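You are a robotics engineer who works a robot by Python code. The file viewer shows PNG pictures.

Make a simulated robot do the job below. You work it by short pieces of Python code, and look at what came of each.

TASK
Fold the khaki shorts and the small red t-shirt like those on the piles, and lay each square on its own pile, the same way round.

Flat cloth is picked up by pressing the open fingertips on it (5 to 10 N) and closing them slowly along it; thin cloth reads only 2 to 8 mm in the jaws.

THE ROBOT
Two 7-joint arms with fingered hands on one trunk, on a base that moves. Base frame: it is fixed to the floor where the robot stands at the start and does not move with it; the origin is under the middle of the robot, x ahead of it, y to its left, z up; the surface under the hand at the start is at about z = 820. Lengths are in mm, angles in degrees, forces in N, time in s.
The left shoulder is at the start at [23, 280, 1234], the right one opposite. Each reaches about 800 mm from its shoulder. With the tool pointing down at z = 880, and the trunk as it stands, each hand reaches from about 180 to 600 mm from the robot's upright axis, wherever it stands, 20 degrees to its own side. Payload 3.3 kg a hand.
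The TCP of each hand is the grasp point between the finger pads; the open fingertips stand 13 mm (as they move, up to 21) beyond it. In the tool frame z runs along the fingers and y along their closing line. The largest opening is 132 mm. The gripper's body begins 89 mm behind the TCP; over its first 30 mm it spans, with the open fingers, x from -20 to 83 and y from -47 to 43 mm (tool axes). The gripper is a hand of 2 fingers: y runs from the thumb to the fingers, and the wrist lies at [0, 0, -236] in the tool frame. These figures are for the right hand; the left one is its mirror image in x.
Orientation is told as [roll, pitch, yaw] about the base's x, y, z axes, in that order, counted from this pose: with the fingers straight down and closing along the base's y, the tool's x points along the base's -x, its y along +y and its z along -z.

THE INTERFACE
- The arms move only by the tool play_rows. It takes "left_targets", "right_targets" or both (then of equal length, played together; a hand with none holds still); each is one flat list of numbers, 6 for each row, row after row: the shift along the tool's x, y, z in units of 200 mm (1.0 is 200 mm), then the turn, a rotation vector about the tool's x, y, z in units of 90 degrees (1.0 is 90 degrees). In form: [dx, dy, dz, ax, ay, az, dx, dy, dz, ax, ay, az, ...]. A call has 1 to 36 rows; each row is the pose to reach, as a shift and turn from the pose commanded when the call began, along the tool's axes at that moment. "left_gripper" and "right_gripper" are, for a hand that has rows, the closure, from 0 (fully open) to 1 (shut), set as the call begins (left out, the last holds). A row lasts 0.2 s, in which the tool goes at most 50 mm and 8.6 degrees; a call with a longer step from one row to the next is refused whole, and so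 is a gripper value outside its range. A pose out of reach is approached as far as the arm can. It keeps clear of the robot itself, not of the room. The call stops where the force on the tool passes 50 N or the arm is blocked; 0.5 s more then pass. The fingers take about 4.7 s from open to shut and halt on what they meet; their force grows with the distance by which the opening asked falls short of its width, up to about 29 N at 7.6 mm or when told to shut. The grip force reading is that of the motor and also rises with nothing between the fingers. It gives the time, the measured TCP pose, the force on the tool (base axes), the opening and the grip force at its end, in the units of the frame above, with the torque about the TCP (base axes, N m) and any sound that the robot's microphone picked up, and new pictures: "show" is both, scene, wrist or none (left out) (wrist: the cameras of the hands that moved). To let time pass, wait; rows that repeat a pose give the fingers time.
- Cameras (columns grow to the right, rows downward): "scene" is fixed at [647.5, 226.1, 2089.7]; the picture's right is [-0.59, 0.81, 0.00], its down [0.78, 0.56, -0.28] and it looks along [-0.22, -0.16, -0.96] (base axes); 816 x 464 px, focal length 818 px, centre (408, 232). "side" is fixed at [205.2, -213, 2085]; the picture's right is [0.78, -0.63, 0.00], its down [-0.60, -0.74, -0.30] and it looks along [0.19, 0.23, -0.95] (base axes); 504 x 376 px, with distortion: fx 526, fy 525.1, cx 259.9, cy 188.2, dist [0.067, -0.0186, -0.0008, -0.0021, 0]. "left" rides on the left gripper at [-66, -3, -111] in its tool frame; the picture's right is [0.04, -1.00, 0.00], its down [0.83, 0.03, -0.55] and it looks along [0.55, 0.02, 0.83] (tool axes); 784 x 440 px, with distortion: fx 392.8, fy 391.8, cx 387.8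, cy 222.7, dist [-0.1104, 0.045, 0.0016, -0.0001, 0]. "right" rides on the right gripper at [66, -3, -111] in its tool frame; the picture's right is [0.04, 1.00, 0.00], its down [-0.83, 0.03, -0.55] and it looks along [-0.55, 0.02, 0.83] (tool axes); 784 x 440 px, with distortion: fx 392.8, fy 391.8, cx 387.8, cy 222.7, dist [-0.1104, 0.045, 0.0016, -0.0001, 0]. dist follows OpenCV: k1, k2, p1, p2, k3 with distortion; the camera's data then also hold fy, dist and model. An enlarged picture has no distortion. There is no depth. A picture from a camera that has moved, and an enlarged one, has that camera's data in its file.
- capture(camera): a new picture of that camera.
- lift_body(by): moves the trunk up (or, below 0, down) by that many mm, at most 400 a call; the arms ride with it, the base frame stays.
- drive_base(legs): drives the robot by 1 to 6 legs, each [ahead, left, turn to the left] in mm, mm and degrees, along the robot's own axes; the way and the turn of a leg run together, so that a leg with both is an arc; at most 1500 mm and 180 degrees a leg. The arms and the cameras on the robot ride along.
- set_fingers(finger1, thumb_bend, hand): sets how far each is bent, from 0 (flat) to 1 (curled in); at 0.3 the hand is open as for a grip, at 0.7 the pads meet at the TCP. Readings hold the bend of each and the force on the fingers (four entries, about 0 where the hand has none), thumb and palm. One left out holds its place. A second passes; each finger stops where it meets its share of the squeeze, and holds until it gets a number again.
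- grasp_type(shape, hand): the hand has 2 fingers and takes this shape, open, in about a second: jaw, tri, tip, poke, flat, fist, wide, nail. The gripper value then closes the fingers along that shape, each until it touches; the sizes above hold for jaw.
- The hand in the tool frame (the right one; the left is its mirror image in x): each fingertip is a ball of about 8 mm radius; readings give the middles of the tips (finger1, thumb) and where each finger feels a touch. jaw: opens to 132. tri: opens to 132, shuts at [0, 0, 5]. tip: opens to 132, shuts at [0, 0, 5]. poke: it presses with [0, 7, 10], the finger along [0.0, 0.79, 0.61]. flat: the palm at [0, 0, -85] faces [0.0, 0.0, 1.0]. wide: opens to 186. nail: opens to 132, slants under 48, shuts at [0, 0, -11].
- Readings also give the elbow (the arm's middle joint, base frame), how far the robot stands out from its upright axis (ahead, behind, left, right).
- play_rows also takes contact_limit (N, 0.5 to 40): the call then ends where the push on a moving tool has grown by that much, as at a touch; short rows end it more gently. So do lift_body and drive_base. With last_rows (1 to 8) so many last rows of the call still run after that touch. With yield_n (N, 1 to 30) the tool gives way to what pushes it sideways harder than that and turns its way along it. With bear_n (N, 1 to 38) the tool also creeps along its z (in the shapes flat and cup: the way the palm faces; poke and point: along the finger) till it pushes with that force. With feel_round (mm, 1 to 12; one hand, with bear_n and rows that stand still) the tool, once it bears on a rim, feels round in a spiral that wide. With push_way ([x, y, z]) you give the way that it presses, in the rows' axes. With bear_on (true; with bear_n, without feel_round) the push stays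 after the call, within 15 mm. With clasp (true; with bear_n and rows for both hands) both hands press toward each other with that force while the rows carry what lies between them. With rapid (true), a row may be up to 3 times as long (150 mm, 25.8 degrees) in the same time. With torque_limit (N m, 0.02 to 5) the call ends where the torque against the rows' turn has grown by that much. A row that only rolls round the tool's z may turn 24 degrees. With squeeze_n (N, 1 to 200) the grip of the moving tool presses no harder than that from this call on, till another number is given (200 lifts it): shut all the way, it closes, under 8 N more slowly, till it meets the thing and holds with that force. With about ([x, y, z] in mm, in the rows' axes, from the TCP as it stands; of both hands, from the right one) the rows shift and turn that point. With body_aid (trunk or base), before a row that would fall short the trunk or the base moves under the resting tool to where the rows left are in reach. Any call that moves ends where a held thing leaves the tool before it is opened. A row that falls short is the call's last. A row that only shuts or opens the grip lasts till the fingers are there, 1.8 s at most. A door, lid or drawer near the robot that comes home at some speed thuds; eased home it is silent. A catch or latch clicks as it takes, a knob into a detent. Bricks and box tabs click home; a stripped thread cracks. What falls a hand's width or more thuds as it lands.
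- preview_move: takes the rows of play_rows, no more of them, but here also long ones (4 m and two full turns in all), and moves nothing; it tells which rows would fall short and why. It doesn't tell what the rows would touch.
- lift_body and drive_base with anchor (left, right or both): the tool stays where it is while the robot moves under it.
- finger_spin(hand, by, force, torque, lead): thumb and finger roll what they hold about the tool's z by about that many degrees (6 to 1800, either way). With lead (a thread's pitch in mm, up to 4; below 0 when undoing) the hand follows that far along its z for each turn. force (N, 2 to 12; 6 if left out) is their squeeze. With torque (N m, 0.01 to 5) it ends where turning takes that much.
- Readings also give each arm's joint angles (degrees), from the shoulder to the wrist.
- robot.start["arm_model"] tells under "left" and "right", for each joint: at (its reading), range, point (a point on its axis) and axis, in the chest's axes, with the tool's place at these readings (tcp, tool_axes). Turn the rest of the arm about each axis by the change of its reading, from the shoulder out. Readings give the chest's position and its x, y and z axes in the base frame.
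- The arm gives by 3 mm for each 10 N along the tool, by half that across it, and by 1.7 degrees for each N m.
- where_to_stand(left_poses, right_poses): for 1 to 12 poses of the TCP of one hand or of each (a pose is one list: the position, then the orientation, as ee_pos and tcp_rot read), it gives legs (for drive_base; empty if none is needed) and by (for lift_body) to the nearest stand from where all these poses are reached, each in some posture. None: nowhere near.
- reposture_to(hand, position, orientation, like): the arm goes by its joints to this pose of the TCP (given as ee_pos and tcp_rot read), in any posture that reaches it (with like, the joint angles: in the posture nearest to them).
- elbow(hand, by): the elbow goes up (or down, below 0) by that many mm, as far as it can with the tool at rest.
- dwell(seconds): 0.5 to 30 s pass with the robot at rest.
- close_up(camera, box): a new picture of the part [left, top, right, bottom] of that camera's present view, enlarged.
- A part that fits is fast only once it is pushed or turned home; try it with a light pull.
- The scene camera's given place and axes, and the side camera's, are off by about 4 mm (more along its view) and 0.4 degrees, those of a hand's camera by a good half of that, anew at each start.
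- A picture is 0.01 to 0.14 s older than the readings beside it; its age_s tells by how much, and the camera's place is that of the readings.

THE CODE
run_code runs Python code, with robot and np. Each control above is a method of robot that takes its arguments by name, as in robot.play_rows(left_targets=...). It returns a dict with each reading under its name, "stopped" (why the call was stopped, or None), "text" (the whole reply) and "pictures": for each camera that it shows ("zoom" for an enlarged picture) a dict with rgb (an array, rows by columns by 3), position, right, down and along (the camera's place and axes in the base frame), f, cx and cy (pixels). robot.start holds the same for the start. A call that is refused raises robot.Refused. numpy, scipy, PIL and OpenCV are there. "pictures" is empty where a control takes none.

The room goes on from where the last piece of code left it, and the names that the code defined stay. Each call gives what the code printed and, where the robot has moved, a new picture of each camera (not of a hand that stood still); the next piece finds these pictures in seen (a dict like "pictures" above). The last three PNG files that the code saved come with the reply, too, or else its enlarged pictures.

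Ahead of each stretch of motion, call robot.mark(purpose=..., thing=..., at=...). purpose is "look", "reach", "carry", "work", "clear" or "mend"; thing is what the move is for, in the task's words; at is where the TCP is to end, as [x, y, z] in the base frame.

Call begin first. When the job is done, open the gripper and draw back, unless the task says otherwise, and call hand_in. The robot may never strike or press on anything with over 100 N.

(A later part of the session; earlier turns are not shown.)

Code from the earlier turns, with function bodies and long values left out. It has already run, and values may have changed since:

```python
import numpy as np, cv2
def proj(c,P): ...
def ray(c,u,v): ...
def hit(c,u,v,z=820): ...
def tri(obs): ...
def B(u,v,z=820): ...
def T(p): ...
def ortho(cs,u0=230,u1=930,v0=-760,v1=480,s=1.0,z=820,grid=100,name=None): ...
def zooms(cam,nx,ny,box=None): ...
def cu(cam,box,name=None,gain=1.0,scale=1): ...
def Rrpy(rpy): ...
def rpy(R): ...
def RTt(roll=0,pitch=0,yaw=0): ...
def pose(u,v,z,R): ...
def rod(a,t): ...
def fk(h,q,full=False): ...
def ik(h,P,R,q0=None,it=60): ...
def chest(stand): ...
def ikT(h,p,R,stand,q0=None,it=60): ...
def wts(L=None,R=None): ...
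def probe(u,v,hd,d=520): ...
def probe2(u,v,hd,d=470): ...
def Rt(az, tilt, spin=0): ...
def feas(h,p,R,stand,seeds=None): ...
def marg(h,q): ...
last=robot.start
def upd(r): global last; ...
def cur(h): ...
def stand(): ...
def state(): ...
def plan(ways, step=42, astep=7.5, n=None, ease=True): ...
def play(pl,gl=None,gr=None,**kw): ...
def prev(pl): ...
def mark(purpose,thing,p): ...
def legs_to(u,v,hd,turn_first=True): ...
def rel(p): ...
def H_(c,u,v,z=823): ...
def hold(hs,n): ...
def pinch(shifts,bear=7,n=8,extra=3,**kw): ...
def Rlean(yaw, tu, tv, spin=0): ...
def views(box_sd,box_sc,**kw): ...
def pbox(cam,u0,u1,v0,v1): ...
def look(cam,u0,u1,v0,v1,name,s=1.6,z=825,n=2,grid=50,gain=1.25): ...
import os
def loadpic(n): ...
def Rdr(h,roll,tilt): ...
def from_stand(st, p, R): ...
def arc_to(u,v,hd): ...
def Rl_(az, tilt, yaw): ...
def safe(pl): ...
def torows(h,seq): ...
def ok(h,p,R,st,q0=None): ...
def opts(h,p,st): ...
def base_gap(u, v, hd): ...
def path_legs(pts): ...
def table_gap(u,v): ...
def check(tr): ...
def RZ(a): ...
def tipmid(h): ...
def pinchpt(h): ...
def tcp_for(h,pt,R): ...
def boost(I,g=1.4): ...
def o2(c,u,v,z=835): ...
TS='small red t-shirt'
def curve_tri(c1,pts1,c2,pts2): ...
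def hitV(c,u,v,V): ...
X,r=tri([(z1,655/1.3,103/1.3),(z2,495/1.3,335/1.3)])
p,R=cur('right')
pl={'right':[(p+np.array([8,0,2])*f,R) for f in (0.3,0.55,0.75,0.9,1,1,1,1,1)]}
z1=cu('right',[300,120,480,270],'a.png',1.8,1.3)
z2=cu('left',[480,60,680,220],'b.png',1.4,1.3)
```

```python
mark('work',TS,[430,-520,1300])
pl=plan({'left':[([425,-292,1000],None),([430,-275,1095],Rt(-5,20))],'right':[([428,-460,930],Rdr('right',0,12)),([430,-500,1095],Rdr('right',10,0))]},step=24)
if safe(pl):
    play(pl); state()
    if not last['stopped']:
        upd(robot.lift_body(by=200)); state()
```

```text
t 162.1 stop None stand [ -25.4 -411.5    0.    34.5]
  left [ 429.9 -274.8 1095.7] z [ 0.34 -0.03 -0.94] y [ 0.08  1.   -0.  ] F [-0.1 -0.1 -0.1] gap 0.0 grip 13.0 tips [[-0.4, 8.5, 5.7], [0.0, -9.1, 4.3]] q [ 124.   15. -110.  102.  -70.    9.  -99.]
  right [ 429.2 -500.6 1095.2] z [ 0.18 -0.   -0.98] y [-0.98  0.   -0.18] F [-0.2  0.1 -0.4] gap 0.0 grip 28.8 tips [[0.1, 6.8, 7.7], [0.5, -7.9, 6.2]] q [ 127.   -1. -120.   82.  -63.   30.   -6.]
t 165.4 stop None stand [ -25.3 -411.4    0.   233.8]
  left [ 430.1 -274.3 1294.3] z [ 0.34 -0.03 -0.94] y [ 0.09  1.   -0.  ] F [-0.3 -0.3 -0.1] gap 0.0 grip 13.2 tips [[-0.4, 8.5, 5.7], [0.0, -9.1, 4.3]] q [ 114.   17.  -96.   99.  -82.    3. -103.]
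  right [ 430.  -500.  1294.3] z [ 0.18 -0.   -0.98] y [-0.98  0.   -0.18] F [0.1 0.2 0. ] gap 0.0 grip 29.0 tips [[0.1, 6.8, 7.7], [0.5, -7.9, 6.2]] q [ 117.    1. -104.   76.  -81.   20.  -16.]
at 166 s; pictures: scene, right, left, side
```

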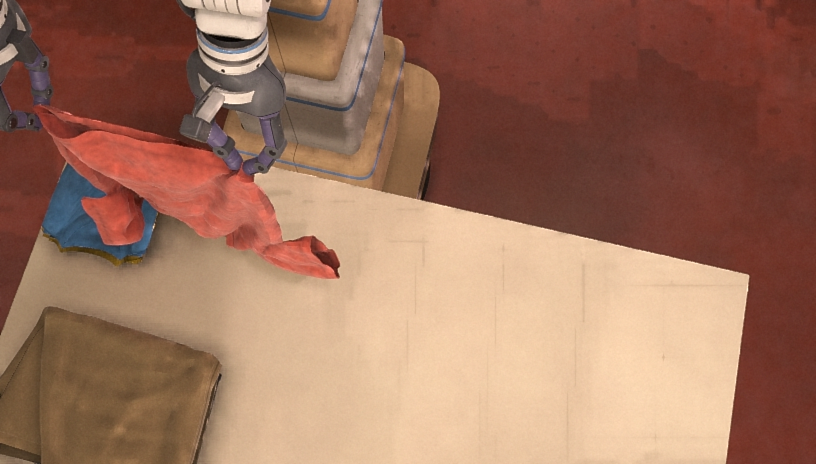

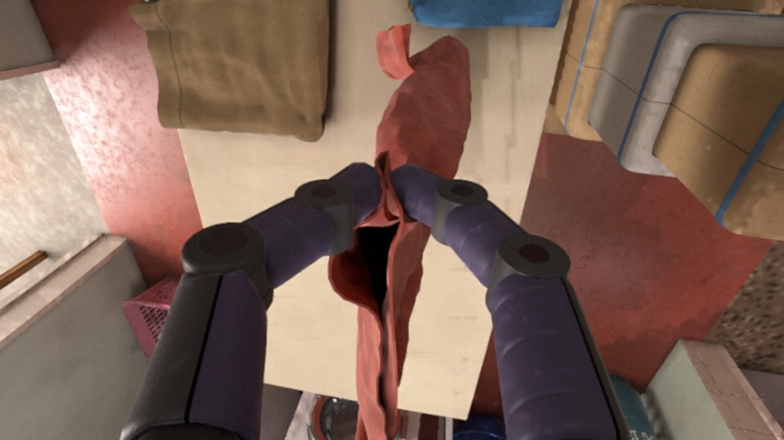

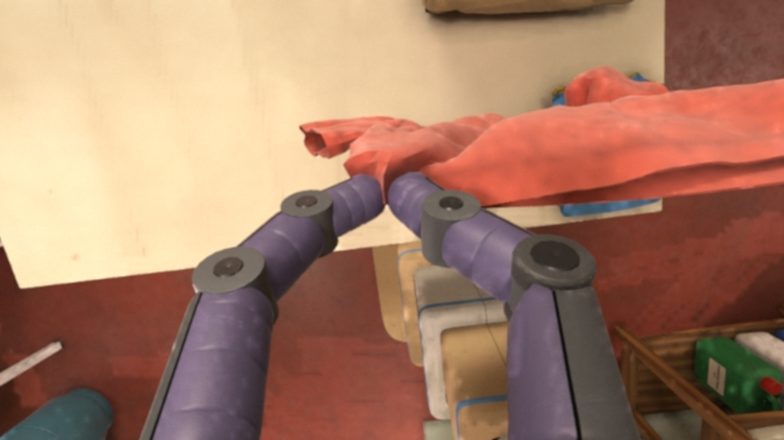

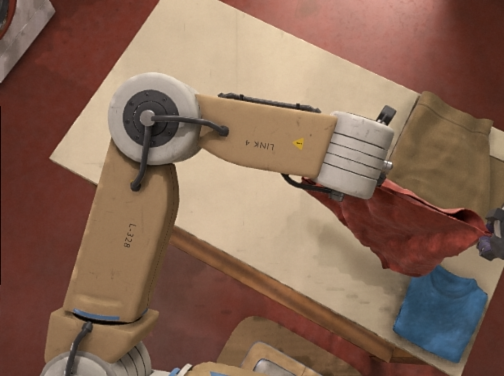

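```python
z1=cu('scene',[30,95,350,290],'a.png',1.4,1.4)
z2=cu('side',[335,165,504,295],'b.png',2.0,2)
z3=cu('right',[300,10,520,200],'c.png',1.4,1.3)
```

```text
at 168 s; pictures: a.png, b.png, c.png
```

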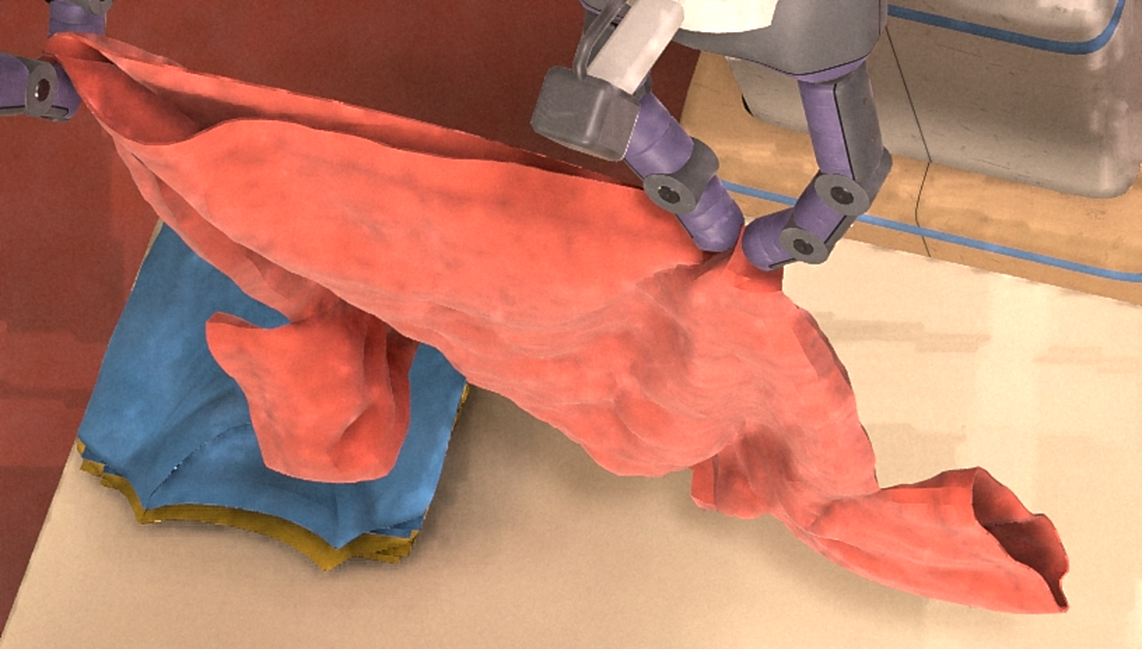

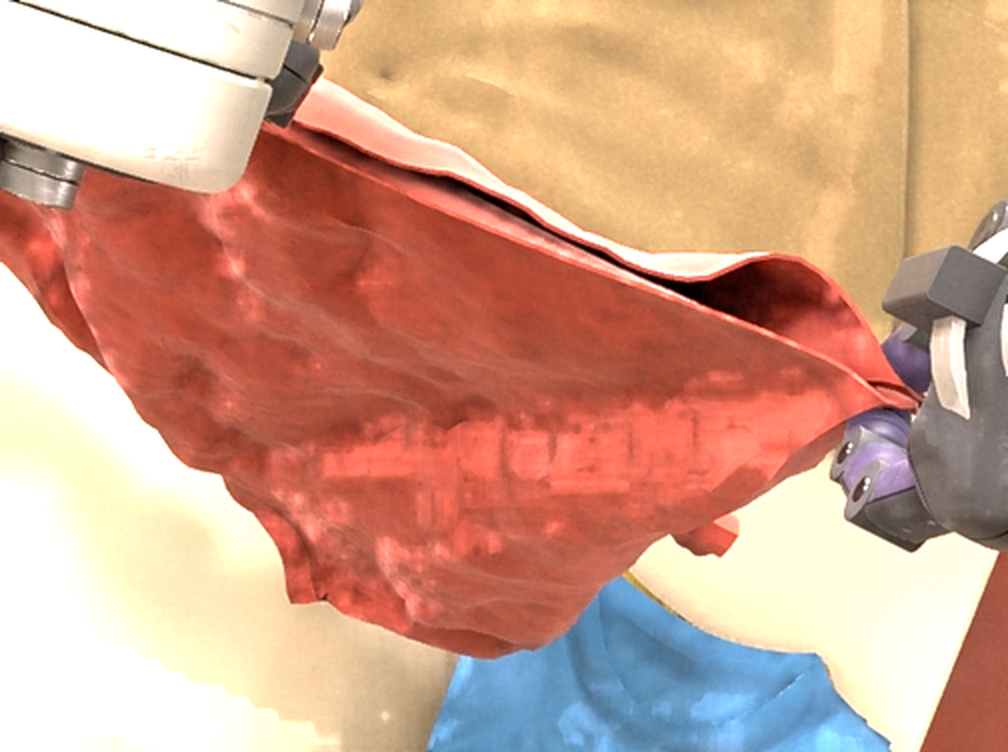

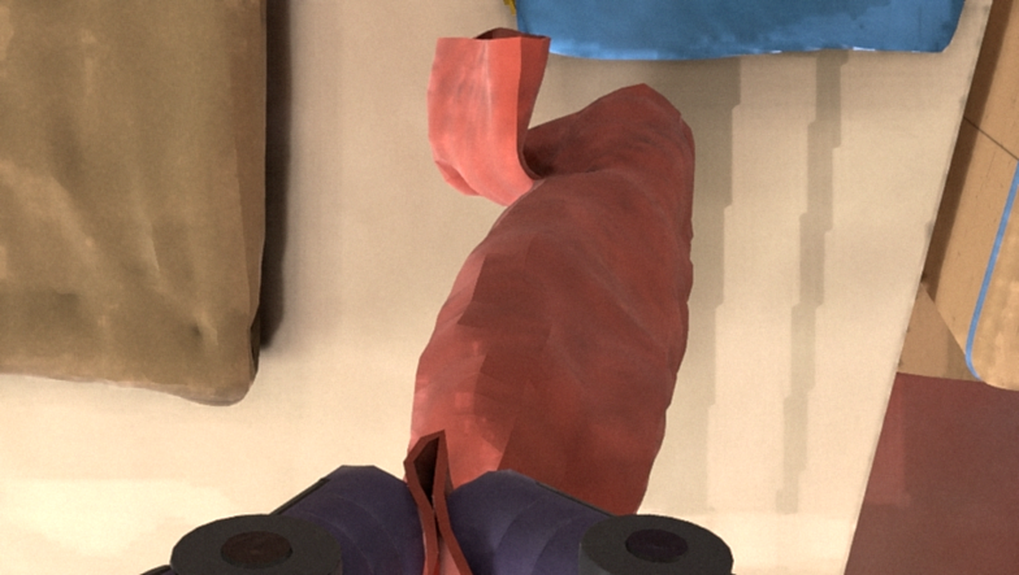

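```python
X,r=tri([(z1,1066/1.4,608/1.4),(seen['left'],300,125)]);print('sleeve1 tip',T(X).round(),r)
X,r=tri([(z2,290/2,601/2),(z3,0,0)][:1]+[(z1,700/1.4,508/1.4)]);print('collar?',T(X).round(),r)
def RL(t): return Rdr('left',0,t)
def RRt(roll,out): return RZ(90)@Rdr('right',roll,-out)
def ok2(h,p,R,st):
    q0={'left':[110,10,-115,80,-50,10,-50],'right':[110,10,-115,80,-50,10,-60]}[h]
    q,e=ikT(h,p,R,st,q0,80);P,_,pts,_=fk(h,q,True)
    return e<1 and all((x[0]>235 or abs(x[1])>290) for x in pts[4:]) and q[3]>20 and q[1]>-11
for hd,lf in [(25,60),(35,60),(35,0),(45,60)]:
    for vr,z in [(560,1240),(500,1240),(420,1160),(320,1050),(220,930),(180,845),(140,845)]:
        st=(25,0,hd,lf)
        print(hd,lf,vr,z,'L',[t for t in (0,15,30,45) if ok2('left',[352,vr,z],RL(t),st)],'R',[(r,o) for r in (30,45,60) for o in (0,20,35) if ok2('right',[578,vr,z],RRt(r,o),st)])
```

```text
sleeve1 tip [ 470. -187. 1023.] [array([-0.2,  0.3]), array([-0.1,  0.2])]
collar? [ 420. -425.  787.] [array([-21.4,  -3. ]), array([-26.3,   1.1])]
25 60 560 1240 L [] R []
25 60 500 1240 L [] R []
25 60 420 1160 L [0, 15, 30] R []
25 60 320 1050 L [0, 15] R [(45, 20), (60, 20), (60, 35)]
25 60 220 930 L [0] R [(30, 20), (30, 35), (45, 0), (45, 20), (45, 35), (60, 0), (60, 20), (60, 35)]
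25 60 180 845 L [] R [(30, 20), (30, 35), (45, 20), (45, 35), (60, 20), (60, 35)]
25 60 140 845 L [] R [(30, 0), (30, 20), (30, 35), (45, 0), (45, 20), (45, 35), (60, 0), (60, 20), (60, 35)]
35 60 560 1240 L [] R []
35 60 500 1240 L [] R []
35 60 420 1160 L [] R [(60, 20), (60, 35)]
35 60 320 1050 L [0] R [(30, 20), (45, 0), (45, 20), (45, 35), (60, 0), (60, 20), (60, 35)]
35 60 220 930 L [] R [(30, 0), (30, 20), (30, 35), (45, 0), (45, 20), (45, 35), (60, 0), (60, 20), (60, 35)]
35 60 180 845 L [] R [(30, 0), (30, 20), (30, 35), (45, 0), (45, 20), (45, 35), (60, 0), (60, 20), (60, 35)]
35 60 140 845 L [] R [(30, 0), (30, 20), (30, 35), (45, 0), (45, 20), (45, 35), (60, 0), (60, 20), (60, 35)]
35 0 560 1240 L [] R []
35 0 500 1240 L [] R []
35 0 420 1160 L [] R [(60, 20), (60, 35)]
35 0 320 1050 L [0] R [(30, 20), (30, 35), (45, 0), (45, 20), (45, 35), (60, 0), (60, 20), (60, 35)]
35 0 220 930 L [] R [(30, 0), (30, 20), (30, 35), (45, 0), (45, 20), (45, 35), (60, 0), (60, 20), (60, 35)]
35 0 180 845 L [] R [(30, 0), (30, 20), (30, 35), (45, 0), (45, 20), (45, 35), (60, 0), (60, 20), (60, 35)]
35 0 140 845 L [] R [(30, 0), (30, 20), (30, 35), (45, 0), (45, 20), (45, 35), (60, 0), (60, 20), (60, 35)]
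45 60 560 1240 L [] R []
45 60 500 1240 L [] R []
45 60 420 1160 L [] R [(45, 0), (45, 20), (45, 35), (60, 0), (60, 20), (60, 35)]
45 60 320 1050 L [] R [(30, 0), (30, 20), (30, 35), (45, 0), (45, 20), (45, 35), (60, 0), (60, 20), (60, 35)]
45 60 220 930 L [] R [(30, 0), (30, 20), (30, 35), (45, 0), (45, 20), (45, 35), (60, 0), (60, 20), (60, 35)]
45 60 180 845 L [] R [(30, 0), (30, 20), (30, 35), (45, 0), (45, 20), (45, 35), (60, 0), (60, 20), (60, 35)]
45 60 140 845 L [] R [(30, 0), (30, 20), (30, 35), (45, 0), (45, 20), (45, 35), (60, 0), (60, 20), (60, 35)]
at 168 s; pictures: none, as the robot has not moved
```

```python
for q in [(500,657),(540,645),(570,630)]:
    X,r=tri([(z3,643/1.3,86/1.3),(z2,q[0]/2,q[1]/2)]);print('low corner',T(X).round(),r)
X,r=tri([(z3,438/1.3,38/1.3),(z1,210/1.4,318/1.4)]);print('sleeve2',T(X).round(),r)
for hd,U0,lf in [(8,65,60),(16,55,60),(22,45,60)]:
    for z in (1240,1050,845):
        s=[]
        for vr in (0,50,100,150,200,250,300,350):
            st=(U0,0,hd,lf)
            l=[t for t in (-10,0,15) if ok2('left',[362,vr,z],RL(t),st)]
            r=[(r,o) for r in (45,60) for o in (20,35) if ok2('right',[588,vr,z],RRt(r,o),st)]
            s.append(f"{vr}:L{max(l) if l else '-'}R{len(r)}")
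        print(hd,z,' '.join(s))
```

```text
low corner [ 417. -507.  904.] [array([ 1.4, -0.9]), array([-0.3, -1.1])]
low corner [ 418. -511.  944.] [array([-0.1,  0.2]), array([-0.,  0.])]
low corner [ 419. -514.  973.] [array([-3.4,  2.7]), array([0.5, 2.3])]
sleeve2 [ 458. -531. 1098.] [array([24.9, 21.8]), array([-16. ,  11.1])]
8 1240 0:L-10R4 50:L-10R4 100:L0R4 150:L0R4 200:L15R4 250:L15R2 300:L15R0 350:L15R0
8 1050 0:L-10R4 50:L0R4 100:L0R4 150:L15R4 200:L15R4 250:L15R1 300:L15R0 350:L15R0
8 845 0:L-R4 50:L-10R4 100:L0R4 150:L0R3 200:L15R0 250:L15R0 300:L15R0 350:L15R0
16 1240 0:L-R4 50:L-10R4 100:L-10R4 150:L0R4 200:L0R4 250:L15R4 300:L15R2 350:L15R0
16 1050 0:L-R4 50:L-10R4 100:L0R4 150:L0R4 200:L15R4 250:L15R3 300:L15R1 350:L15R0
16 845 0:L-R4 50:L-R4 100:L-10R4 150:L0R4 200:L0R3 250:L15R0 300:L15R0 350:L15R0
22 1240 0:L-R4 50:L-R4 100:L-R4 150:L-10R4 200:L0R4 250:L0R4 300:L15R3 350:L15R1
22 1050 0:L-R4 50:L-R4 100:L-10R4 150:L0R4 200:L0R4 250:L15R4 300:L15R3 350:L15R0
22 845 0:L-R4 50:L-R4 100:L-R4 150:L-10R4 200:L0R4 250:L0R0 300:L15R0 350:L15R0
at 168 s; pictures: none, as the robot has not moved
```

```python
legs,tr=path_legs([(-10,-230,3),(60,10,10)]);check(tr)
mark('carry',TS,[362,260,1240])
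upd(robot.drive_base(legs=legs)); 
upd(robot.lift_body(by=-150,anchor='both')); state()
a,b=pinchpt('left'),pinchpt('right');D=np.linalg.norm((a-b)[:2]);c0=(a+b)/2;ang0=np.degrees(np.arctan2(*(a-b)[[1,0]]))-90;print(a,b,D,ang0)
V0=stand()[1]
c1=np.array([475,V0+245,1240]);W={'left':[],'right':[]}
for f in (0.25,0.5,0.75,1):
    c=c0+(c1-c0)*f;an=ang0+(90-ang0)*f;Rz=RZ(an);d=Rz@np.array([0,(D+1)/2,0])
    W['left'].append(tcp_for('left',c+d,Rz@Rt(-5*(1-f),20-10*f)))
    W['right'].append(tcp_for('right',c-d,Rz@Rdr('right',10+42*f,-28*f)))
pl=plan(W,step=28,astep=6); print(safe(pl))
```

```text
[ -25. -407.    0.] 59 298
[ -21. -371.    1.] 74 294
[ -18. -334.    1.] 96 291
[ -15. -298.    2.] 123 288
[ -12. -262.    2.] 153 285
[  -8. -224.    3.] 185 281
[   8. -177.    5.] 225 265
[  23. -129.    6.] 239 250
[ 37. -81.   7.] 187 236
[ 50. -33.   9.] 136 223
t 174.8 stop None stand [57.9  8.9 10.  83.9]
  left [ 482.8  226.1 1296. ] z [ 0.34  0.03 -0.94] y [-0.09  1.   -0.  ] F [-0.3 -0.1 -0.1] gap 0.0 grip 13.6 tips [[-0.4, 8.5, 5.7], [0.0, -9.1, 4.3]] q [ 138.   10. -105.   80.  -84.   30. -116.]
  right [ 521.3    4.4 1296.1] z [ 0.17  0.03 -0.98] y [-0.97 -0.17 -0.18] F [-0.2 -0.  -0.3] gap 0.0 grip 29.0 tips [[0.1, 6.8, 7.7], [0.5, -7.9, 6.2]] q [ 140.  -15. -130.   49.  -84.   60.  -38.]
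[ 484.67381799  225.97318363 1291.37095359] [ 523.05381489    4.38575026 1289.3541546 ] 224.88667099387044 9.826411641328235
True
at 175 s; pictures: scene, right, left, side
```

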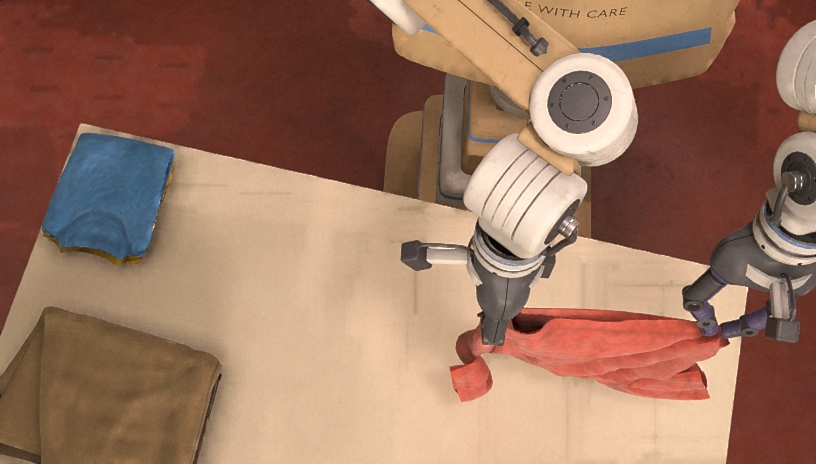

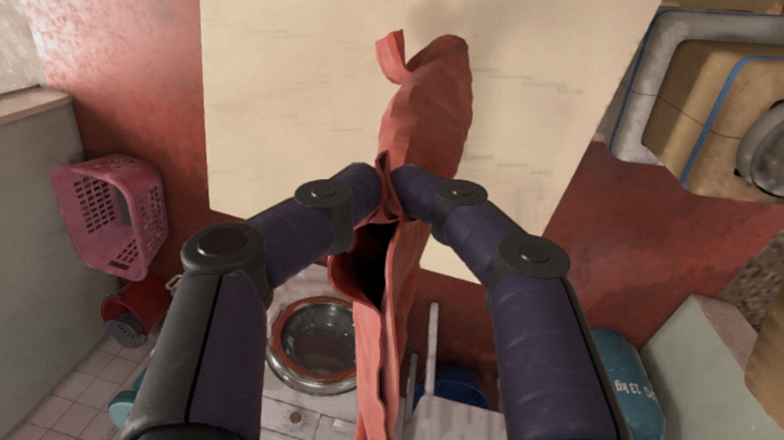

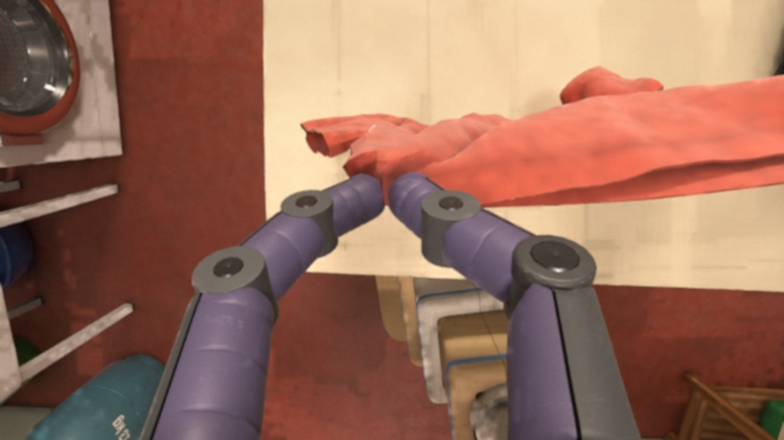

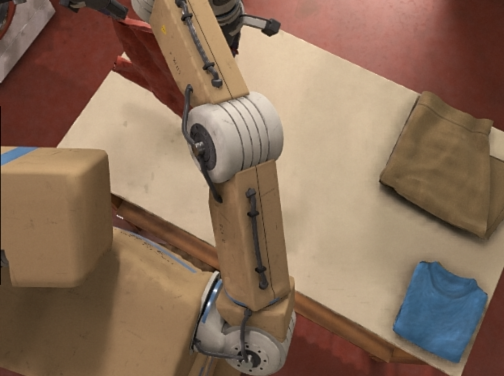

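```python
for vr,z,lt in [(225,1205,8),(62,1042,-4)]:
    W['left'].append(tcp_for('left',[475-(D+1)/2,V0+vr,z],RL(lt)))
    W['right'].append(tcp_for('right',[475+(D+1)/2,V0+vr,z],RRt(52,28)))
pl=plan(W,step=24,astep=6)
if safe(pl):
    mark('work',TS,[362,V0+62,1042]); play(pl,show='wrist')
state()
```

```text
t 182.3 stop None stand [57.9  8.9 10.  84.3]
  left [ 361.5   71.1 1046.1] z [ 0.   -0.07 -1.  ] y [-1.  0. -0.] F [-0.3  0.   0. ] gap 0.0 grip 13.0 tips [[-0.4, 8.5, 5.7], [0.1, -8.1, 5.0]] q [ 117.   -8. -114.  101.  -54.   20.   10.]
  right [ 585.2   64.6 1044.8] z [ 0.47  0.7  -0.54] y [ 0.   -0.62 -0.79] F [-0.4 -0.3  0. ] gap 0.0 grip 29.2 tips [[0.1, 6.8, 7.7], [0.5, -7.9, 6.2]] q [  95.   26. -125.  100.   -2.  -22.  -96.]
at 183 s; pictures: scene, right, left, side
```

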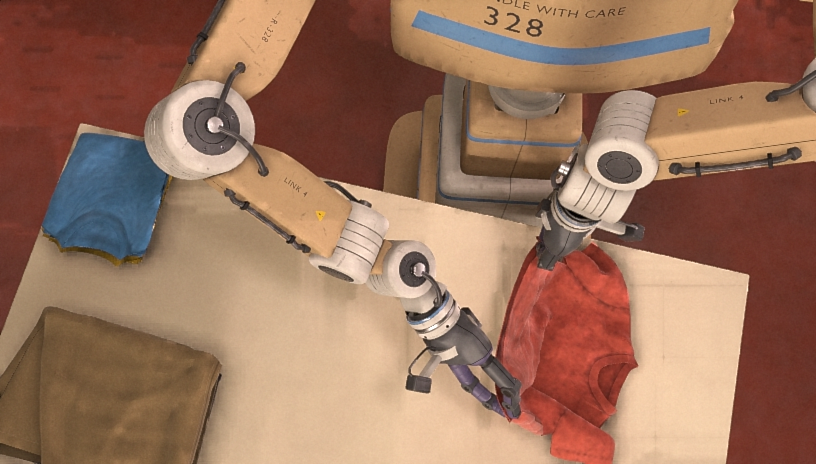

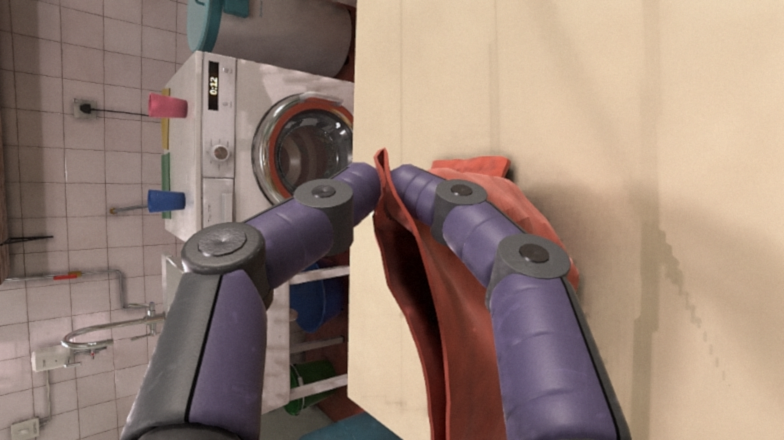

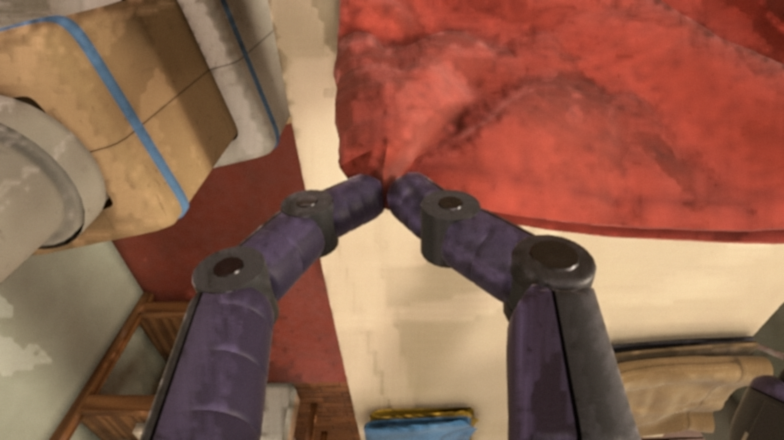

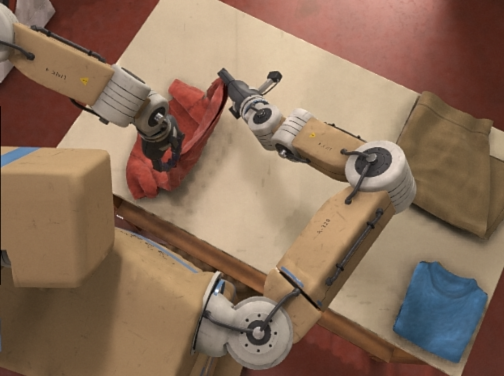

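```python
u,v,h,_=stand()
upd(robot.drive_base(legs=legs_to(60,v-150,h),anchor='both')); state()
V0=stand()[1]
for lt,vr in [(0,50),(-5,50),(-5,65),(-10,65)]:
    W={'left':[tcp_for('left',[475-(D+1)/2,V0+vr,868],RL(lt))],'right':[tcp_for('right',[475+(D+1)/2,V0+vr,872],RRt(52,28))]}
    pl=plan(W,step=22)
    if safe(pl): break
print(lt,vr)
if safe(pl):
    mark('work',TS,[362,V0+vr-90,850]); play(pl,show='wrist')
state()
```

```text
t 186.5 stop None stand [  60.3 -139.3    9.9   84. ]
  left [ 361.5   74.4 1045.2] z [-0.   -0.06 -1.  ] y [-1.  0.  0.] F [-0.1 -0.1  0. ] gap 0.0 grip 12.7 tips [[-0.4, 8.5, 5.7], [0.1, -8.1, 5.0]] q [ 120.   18. -123.  117.  -54.   15.   -4.]
  right [ 584.2   68.2 1044.1] z [ 0.47  0.7  -0.54] y [ 0.   -0.62 -0.79] F [-0.2 -0.3 -0.1] gap 0.0 grip 28.9 tips [[0.1, 6.8, 7.7], [0.5, -7.9, 6.2]] q [  89.   -1. -116.   73.  -13.  -21.  -88.]
0 50
t 190.1 stop None stand [  60.3 -139.3    9.9   83.6]
  left [362.3 -91.2 873.5] z [ 0. -0. -1.] y [-1.  0. -0.] F [-0.4  0.1  0.2] gap 0.0 grip 12.9 tips [[-0.4, 8.5, 5.7], [0.1, -8.1, 5.0]] q [  82.  -16. -116.   76.  -65.   -2.   -7.]
  right [584.3 -95.9 875. ] z [ 0.47  0.7  -0.54] y [ 0.   -0.61 -0.79] F [-0.6 -0.2  0.4] gap 0.0 grip 29.5 tips [[0.1, 6.8, 7.7], [0.5, -7.9, 6.2]] q [  67.   19. -125.   72.   15.  -13. -113.]
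at 190 s; pictures: scene, right, left, side
```

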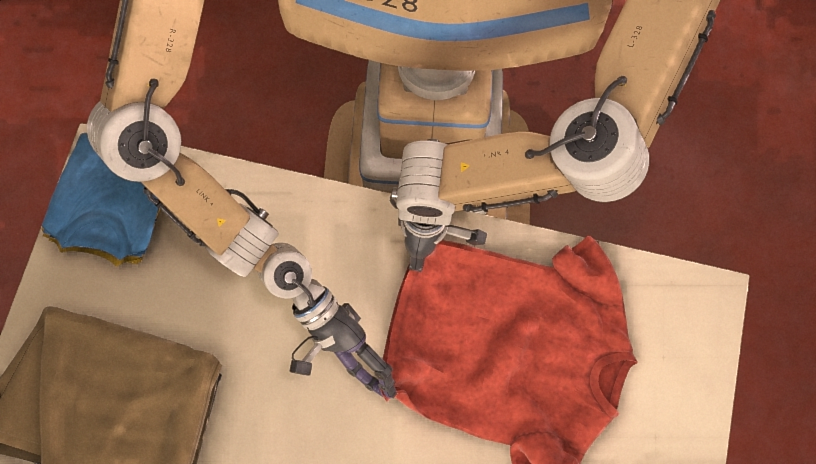

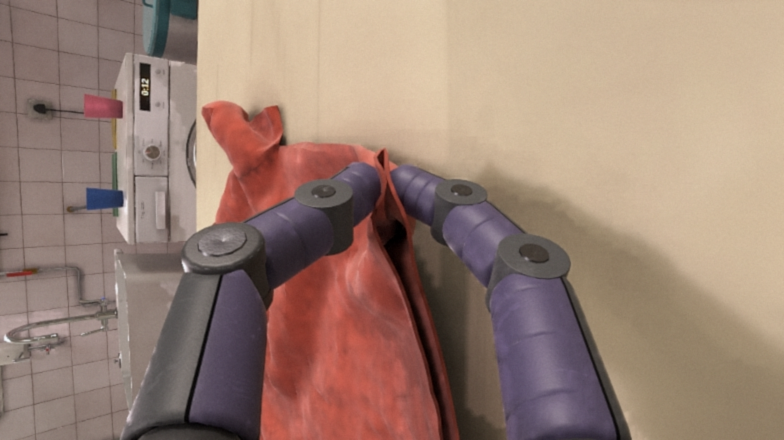

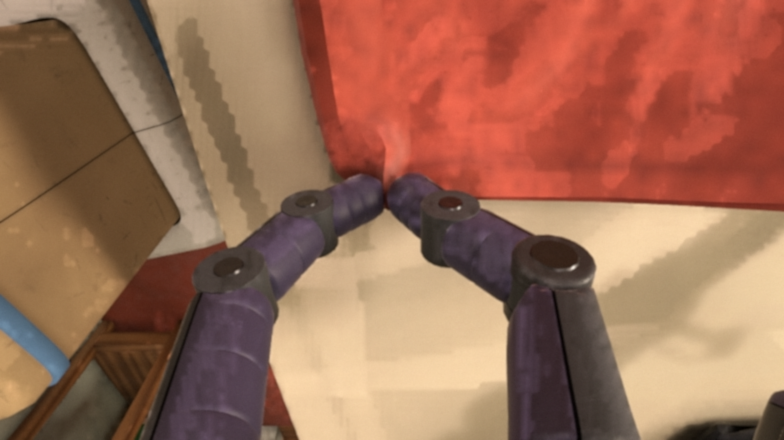

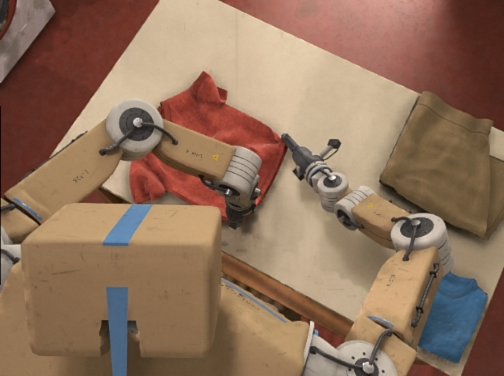

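```python
look('scene',230,720,-160,340,'a.png',s=2,z=826,gain=1.3); look('side',230,720,-160,340,'b.png',s=2,z=826,gain=1.4)
```

```text
at 190 s; pictures: a.png, b.png
```

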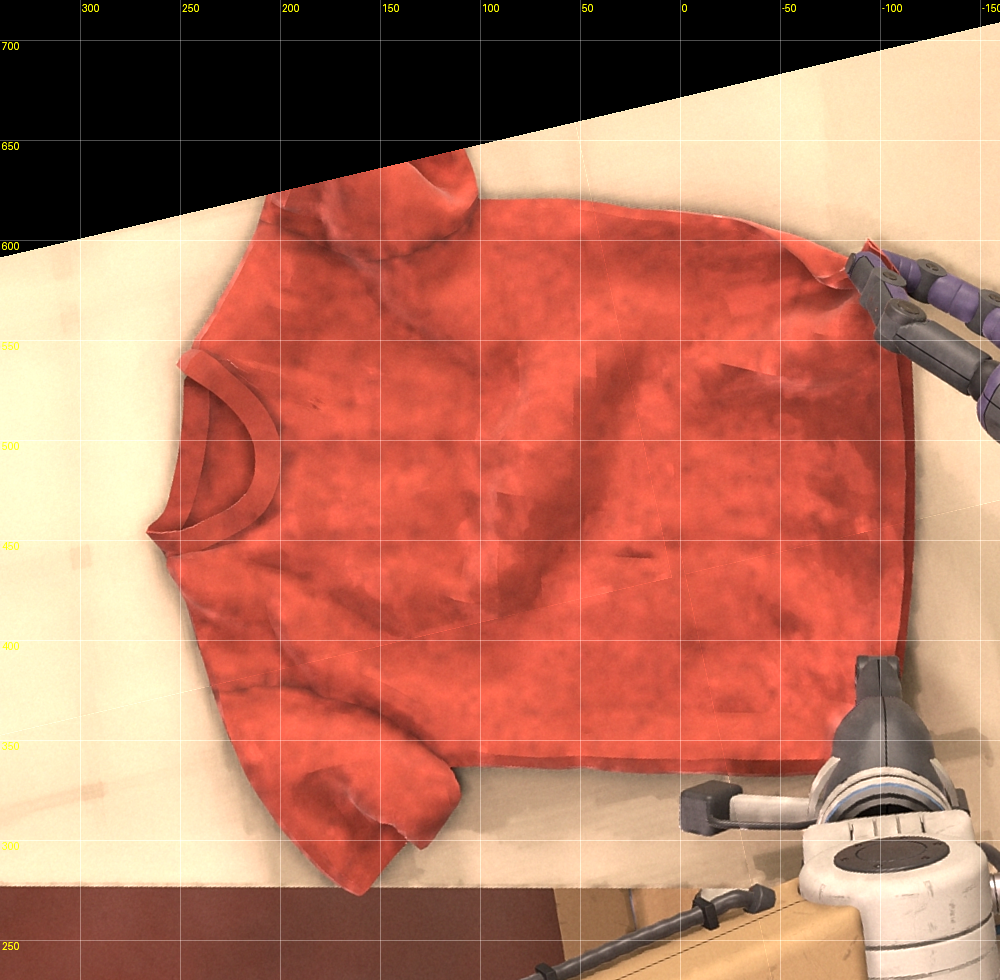

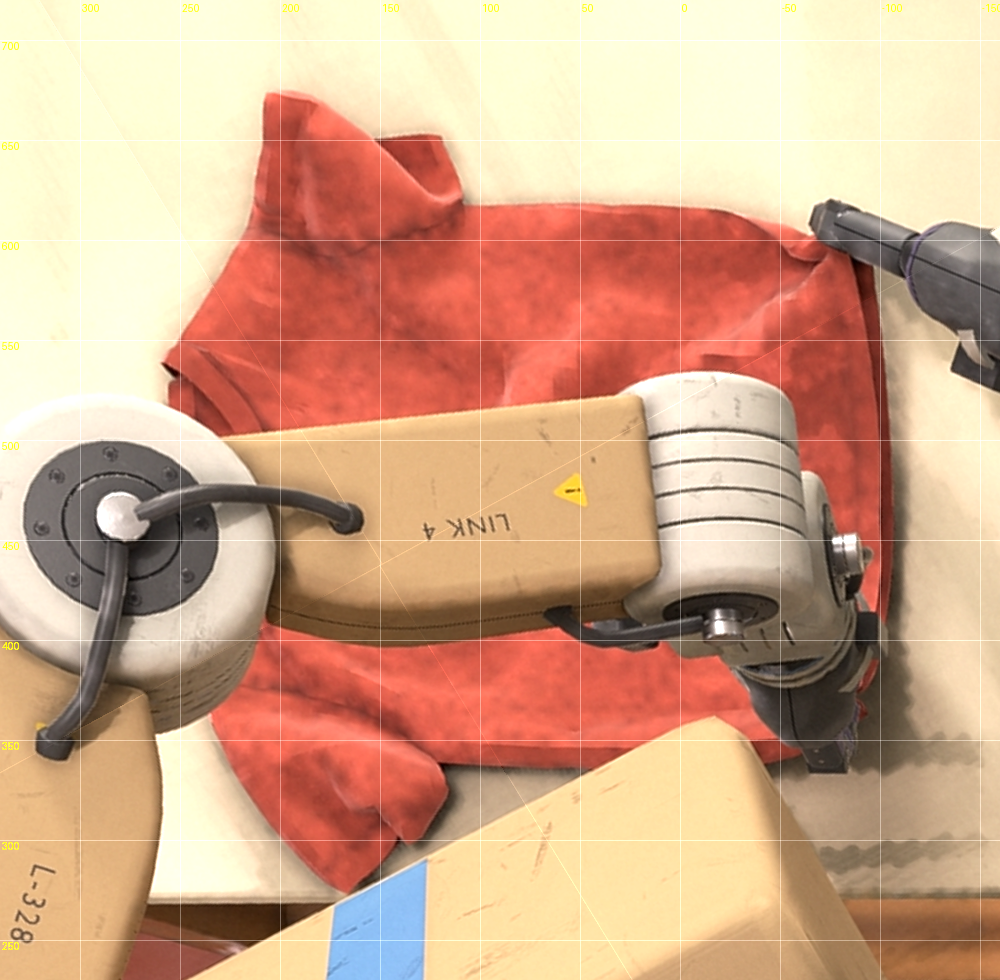

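```python
u,v,h,_=stand()
upd(robot.drive_base(legs=legs_to(u-4,v-48,h))); state()
pL,pR=cur('left')[0],cur('right')[0]
pl=plan({'left':[(pL+[-3,-5,-33],Rdr('left',0,-3))],'right':[(pR+[5,-5,-9],None)]},step=12)
if safe(pl):
    play(pl); state()
    pL,pR=cur('left')[0],cur('right')[0]
    pl=plan({'left':[(pL+[-4,-2,8],None),(pL+[0,15,100],Rdr('left',0,-5))],'right':[(pR+[2,-28,0],None),(pR+[0,-60,80],RRt(40,25))]},step=22)
    pl={h:[cur(h)]*3+s for h,s in pl.items()}
    if safe(pl):
        mark('clear',TS,pL+[0,15,100]); play(pl,gl=0.8,gr=0.84,show='wrist')
state()
look('scene',230,720,-220,280,'a.png',s=2,z=826,gain=1.3); look('side',230,720,-220,280,'b.png',s=2,z=826,gain=1.4)
```

```text
t 191.8 stop None stand [  54.2 -191.5   10.2   83.6]
  left [ 358.7 -141.   874. ] z [ 0.01 -0.   -1.  ] y [-1.    0.   -0.01] F [-0.1 -0.1  0.1] gap 0.0 grip 12.7 tips [[-0.4, 8.5, 5.7], [0.1, -8.1, 5.0]] q [  82.  -16. -116.   76.  -65.   -2.   -7.]
  right [ 580.7 -146.   875.3] z [ 0.47  0.7  -0.54] y [ 0.   -0.61 -0.79] F [-0.2 -0.3  0.4] gap 0.0 grip 29.3 tips [[0.1, 6.8, 7.7], [0.5, -7.9, 6.2]] q [  67.   19. -125.   72.   15.  -13. -113.]
t 193.6 stop None stand [  54.2 -191.5   10.2   83.6]
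  left [ 355.8 -144.6  841.1] z [ 0.   -0.05 -1.  ] y [-1. -0. -0.] F [-0.2 -0.1  0.3] gap 0.0 grip 13.4 tips [[-0.4, 8.5, 5.7], [0.1, -8.1, 5.0]] q [  78.  -15. -119.   73.  -59.   -5.  -10.]
  right [ 585.7 -150.2  866.3] z [ 0.47  0.7  -0.54] y [ 0.   -0.62 -0.79] F [-0.5 -0.2  0.2] gap 0.0 grip 28.8 tips [[0.1, 6.8, 7.7], [0.5, -7.9, 6.2]] q [  65.   19. -125.   68.   16.  -11. -113.]
t 196.8 stop None stand [  54.2 -191.5   10.2   83.4]
  left [ 356.4 -130.2  941.3] z [-0.   -0.09 -1.  ] y [-1.    0.01  0.  ] F [-0.1  0.   0. ] gap 27.7 grip 0.0 tips [[0.0, 22.2, 4.8], [0.3, -20.9, 4.7]] q [  90.   -6. -107.   92.  -68.   -1.   -2.]
  right [ 585.7 -210.2  946.4] z [ 0.42  0.58 -0.7 ] y [ 0.   -0.77 -0.64] F [-0.3  0.  -0.1] gap 21.4 grip 0.1 tips [[1.0, 18.9, 4.8], [0.3, -18.8, 4.6]] q [  85.   32. -123.   93.   -9.  -17. -110.]
at 197 s; pictures: scene, right, left, side, a.png, b.png
```

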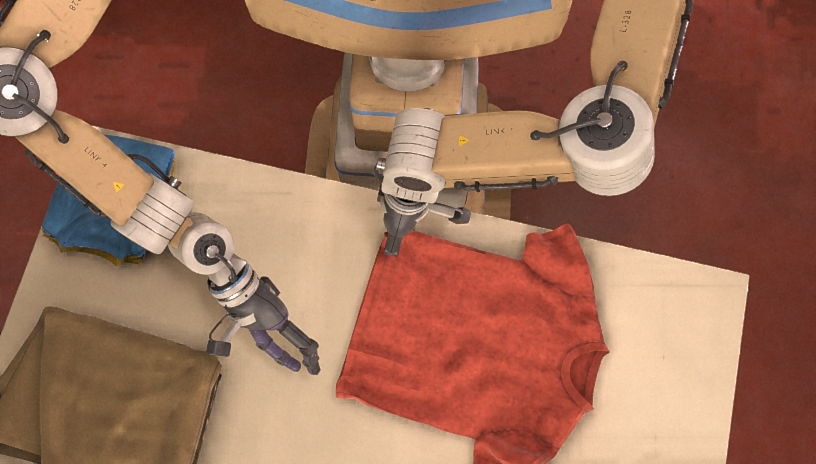

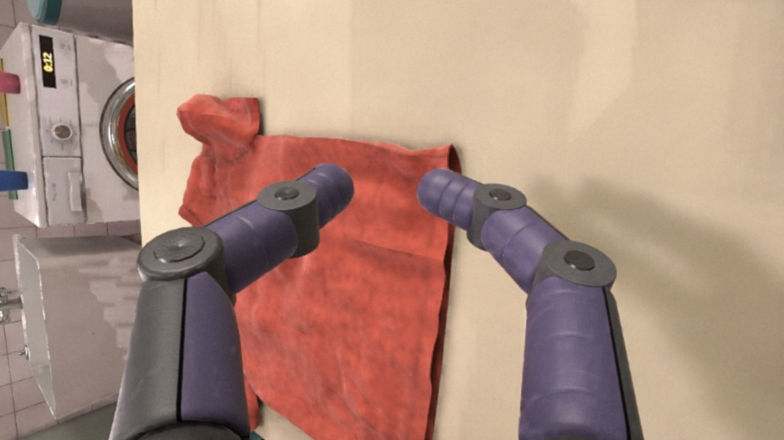

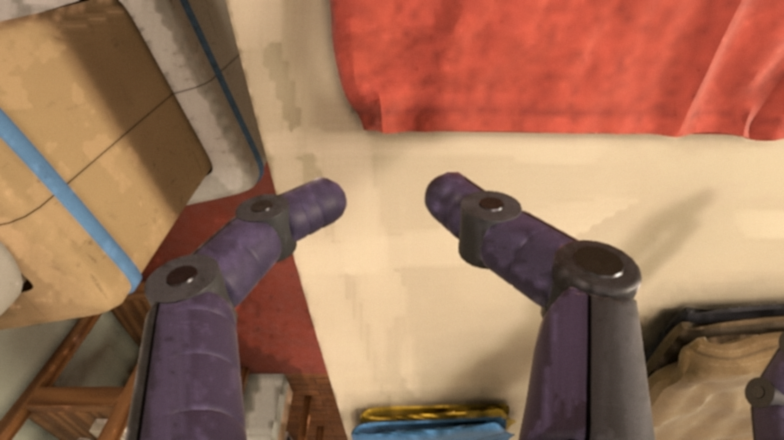

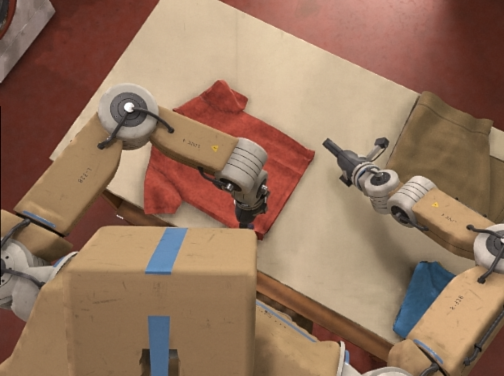

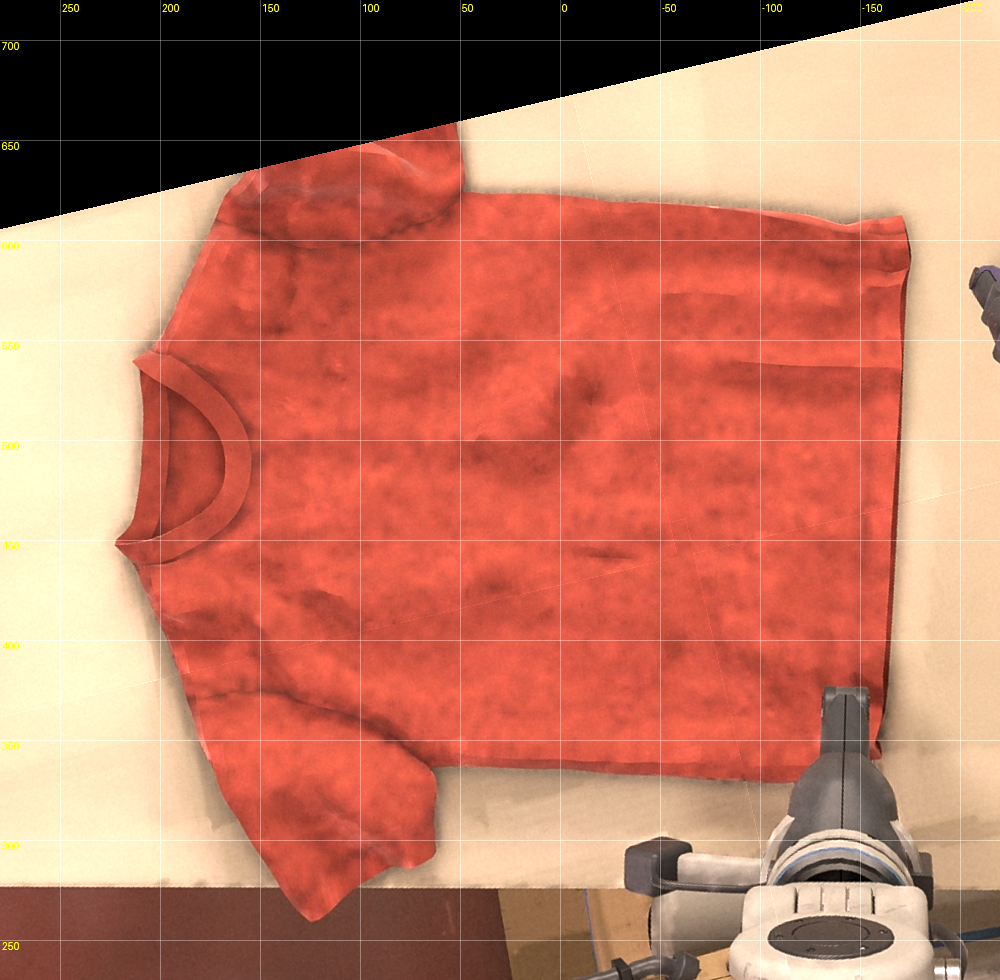

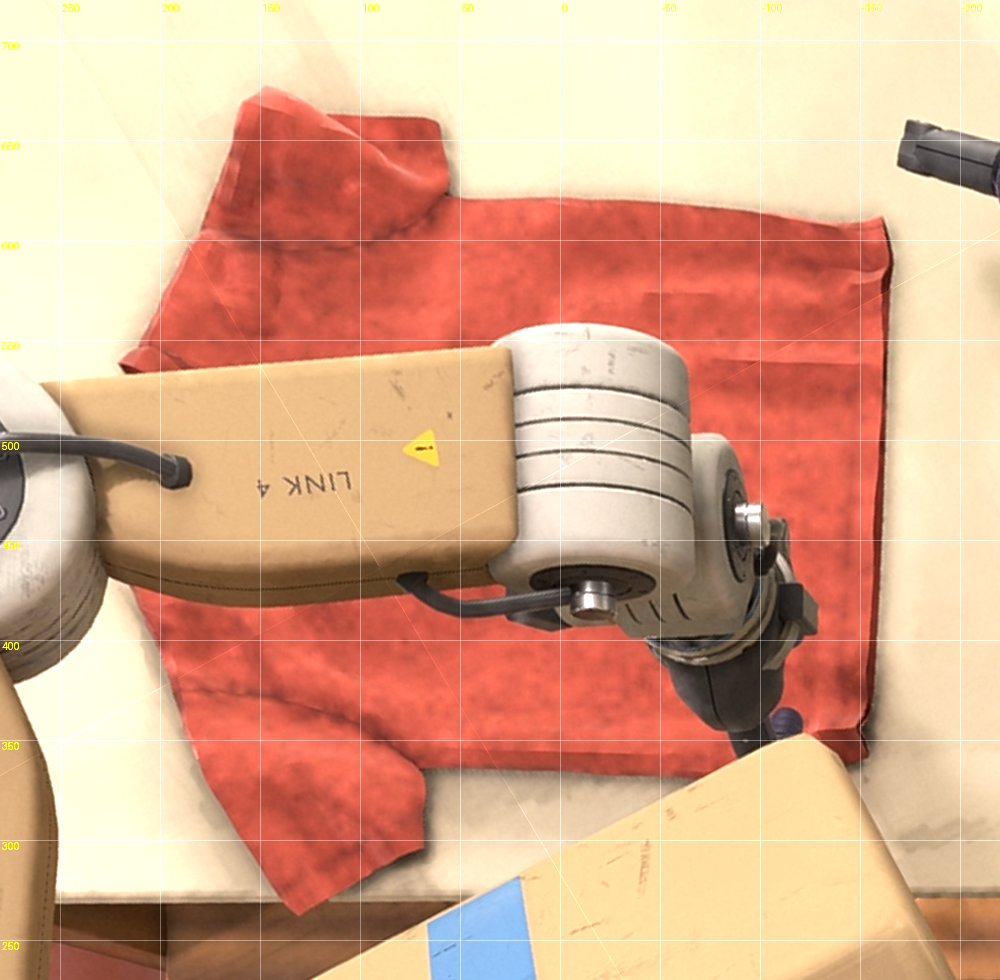

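```python
z1=cu('right',[160,75,290,175],'a.png',1.5,1.4)
z2=cu('side',[180,68,265,130],'b.png',1.6,2)
z3=cu('scene',[455,405,590,464],'c.png',1.6,1.3)
```

```text
at 197 s; pictures: a.png, b.png, c.png
```

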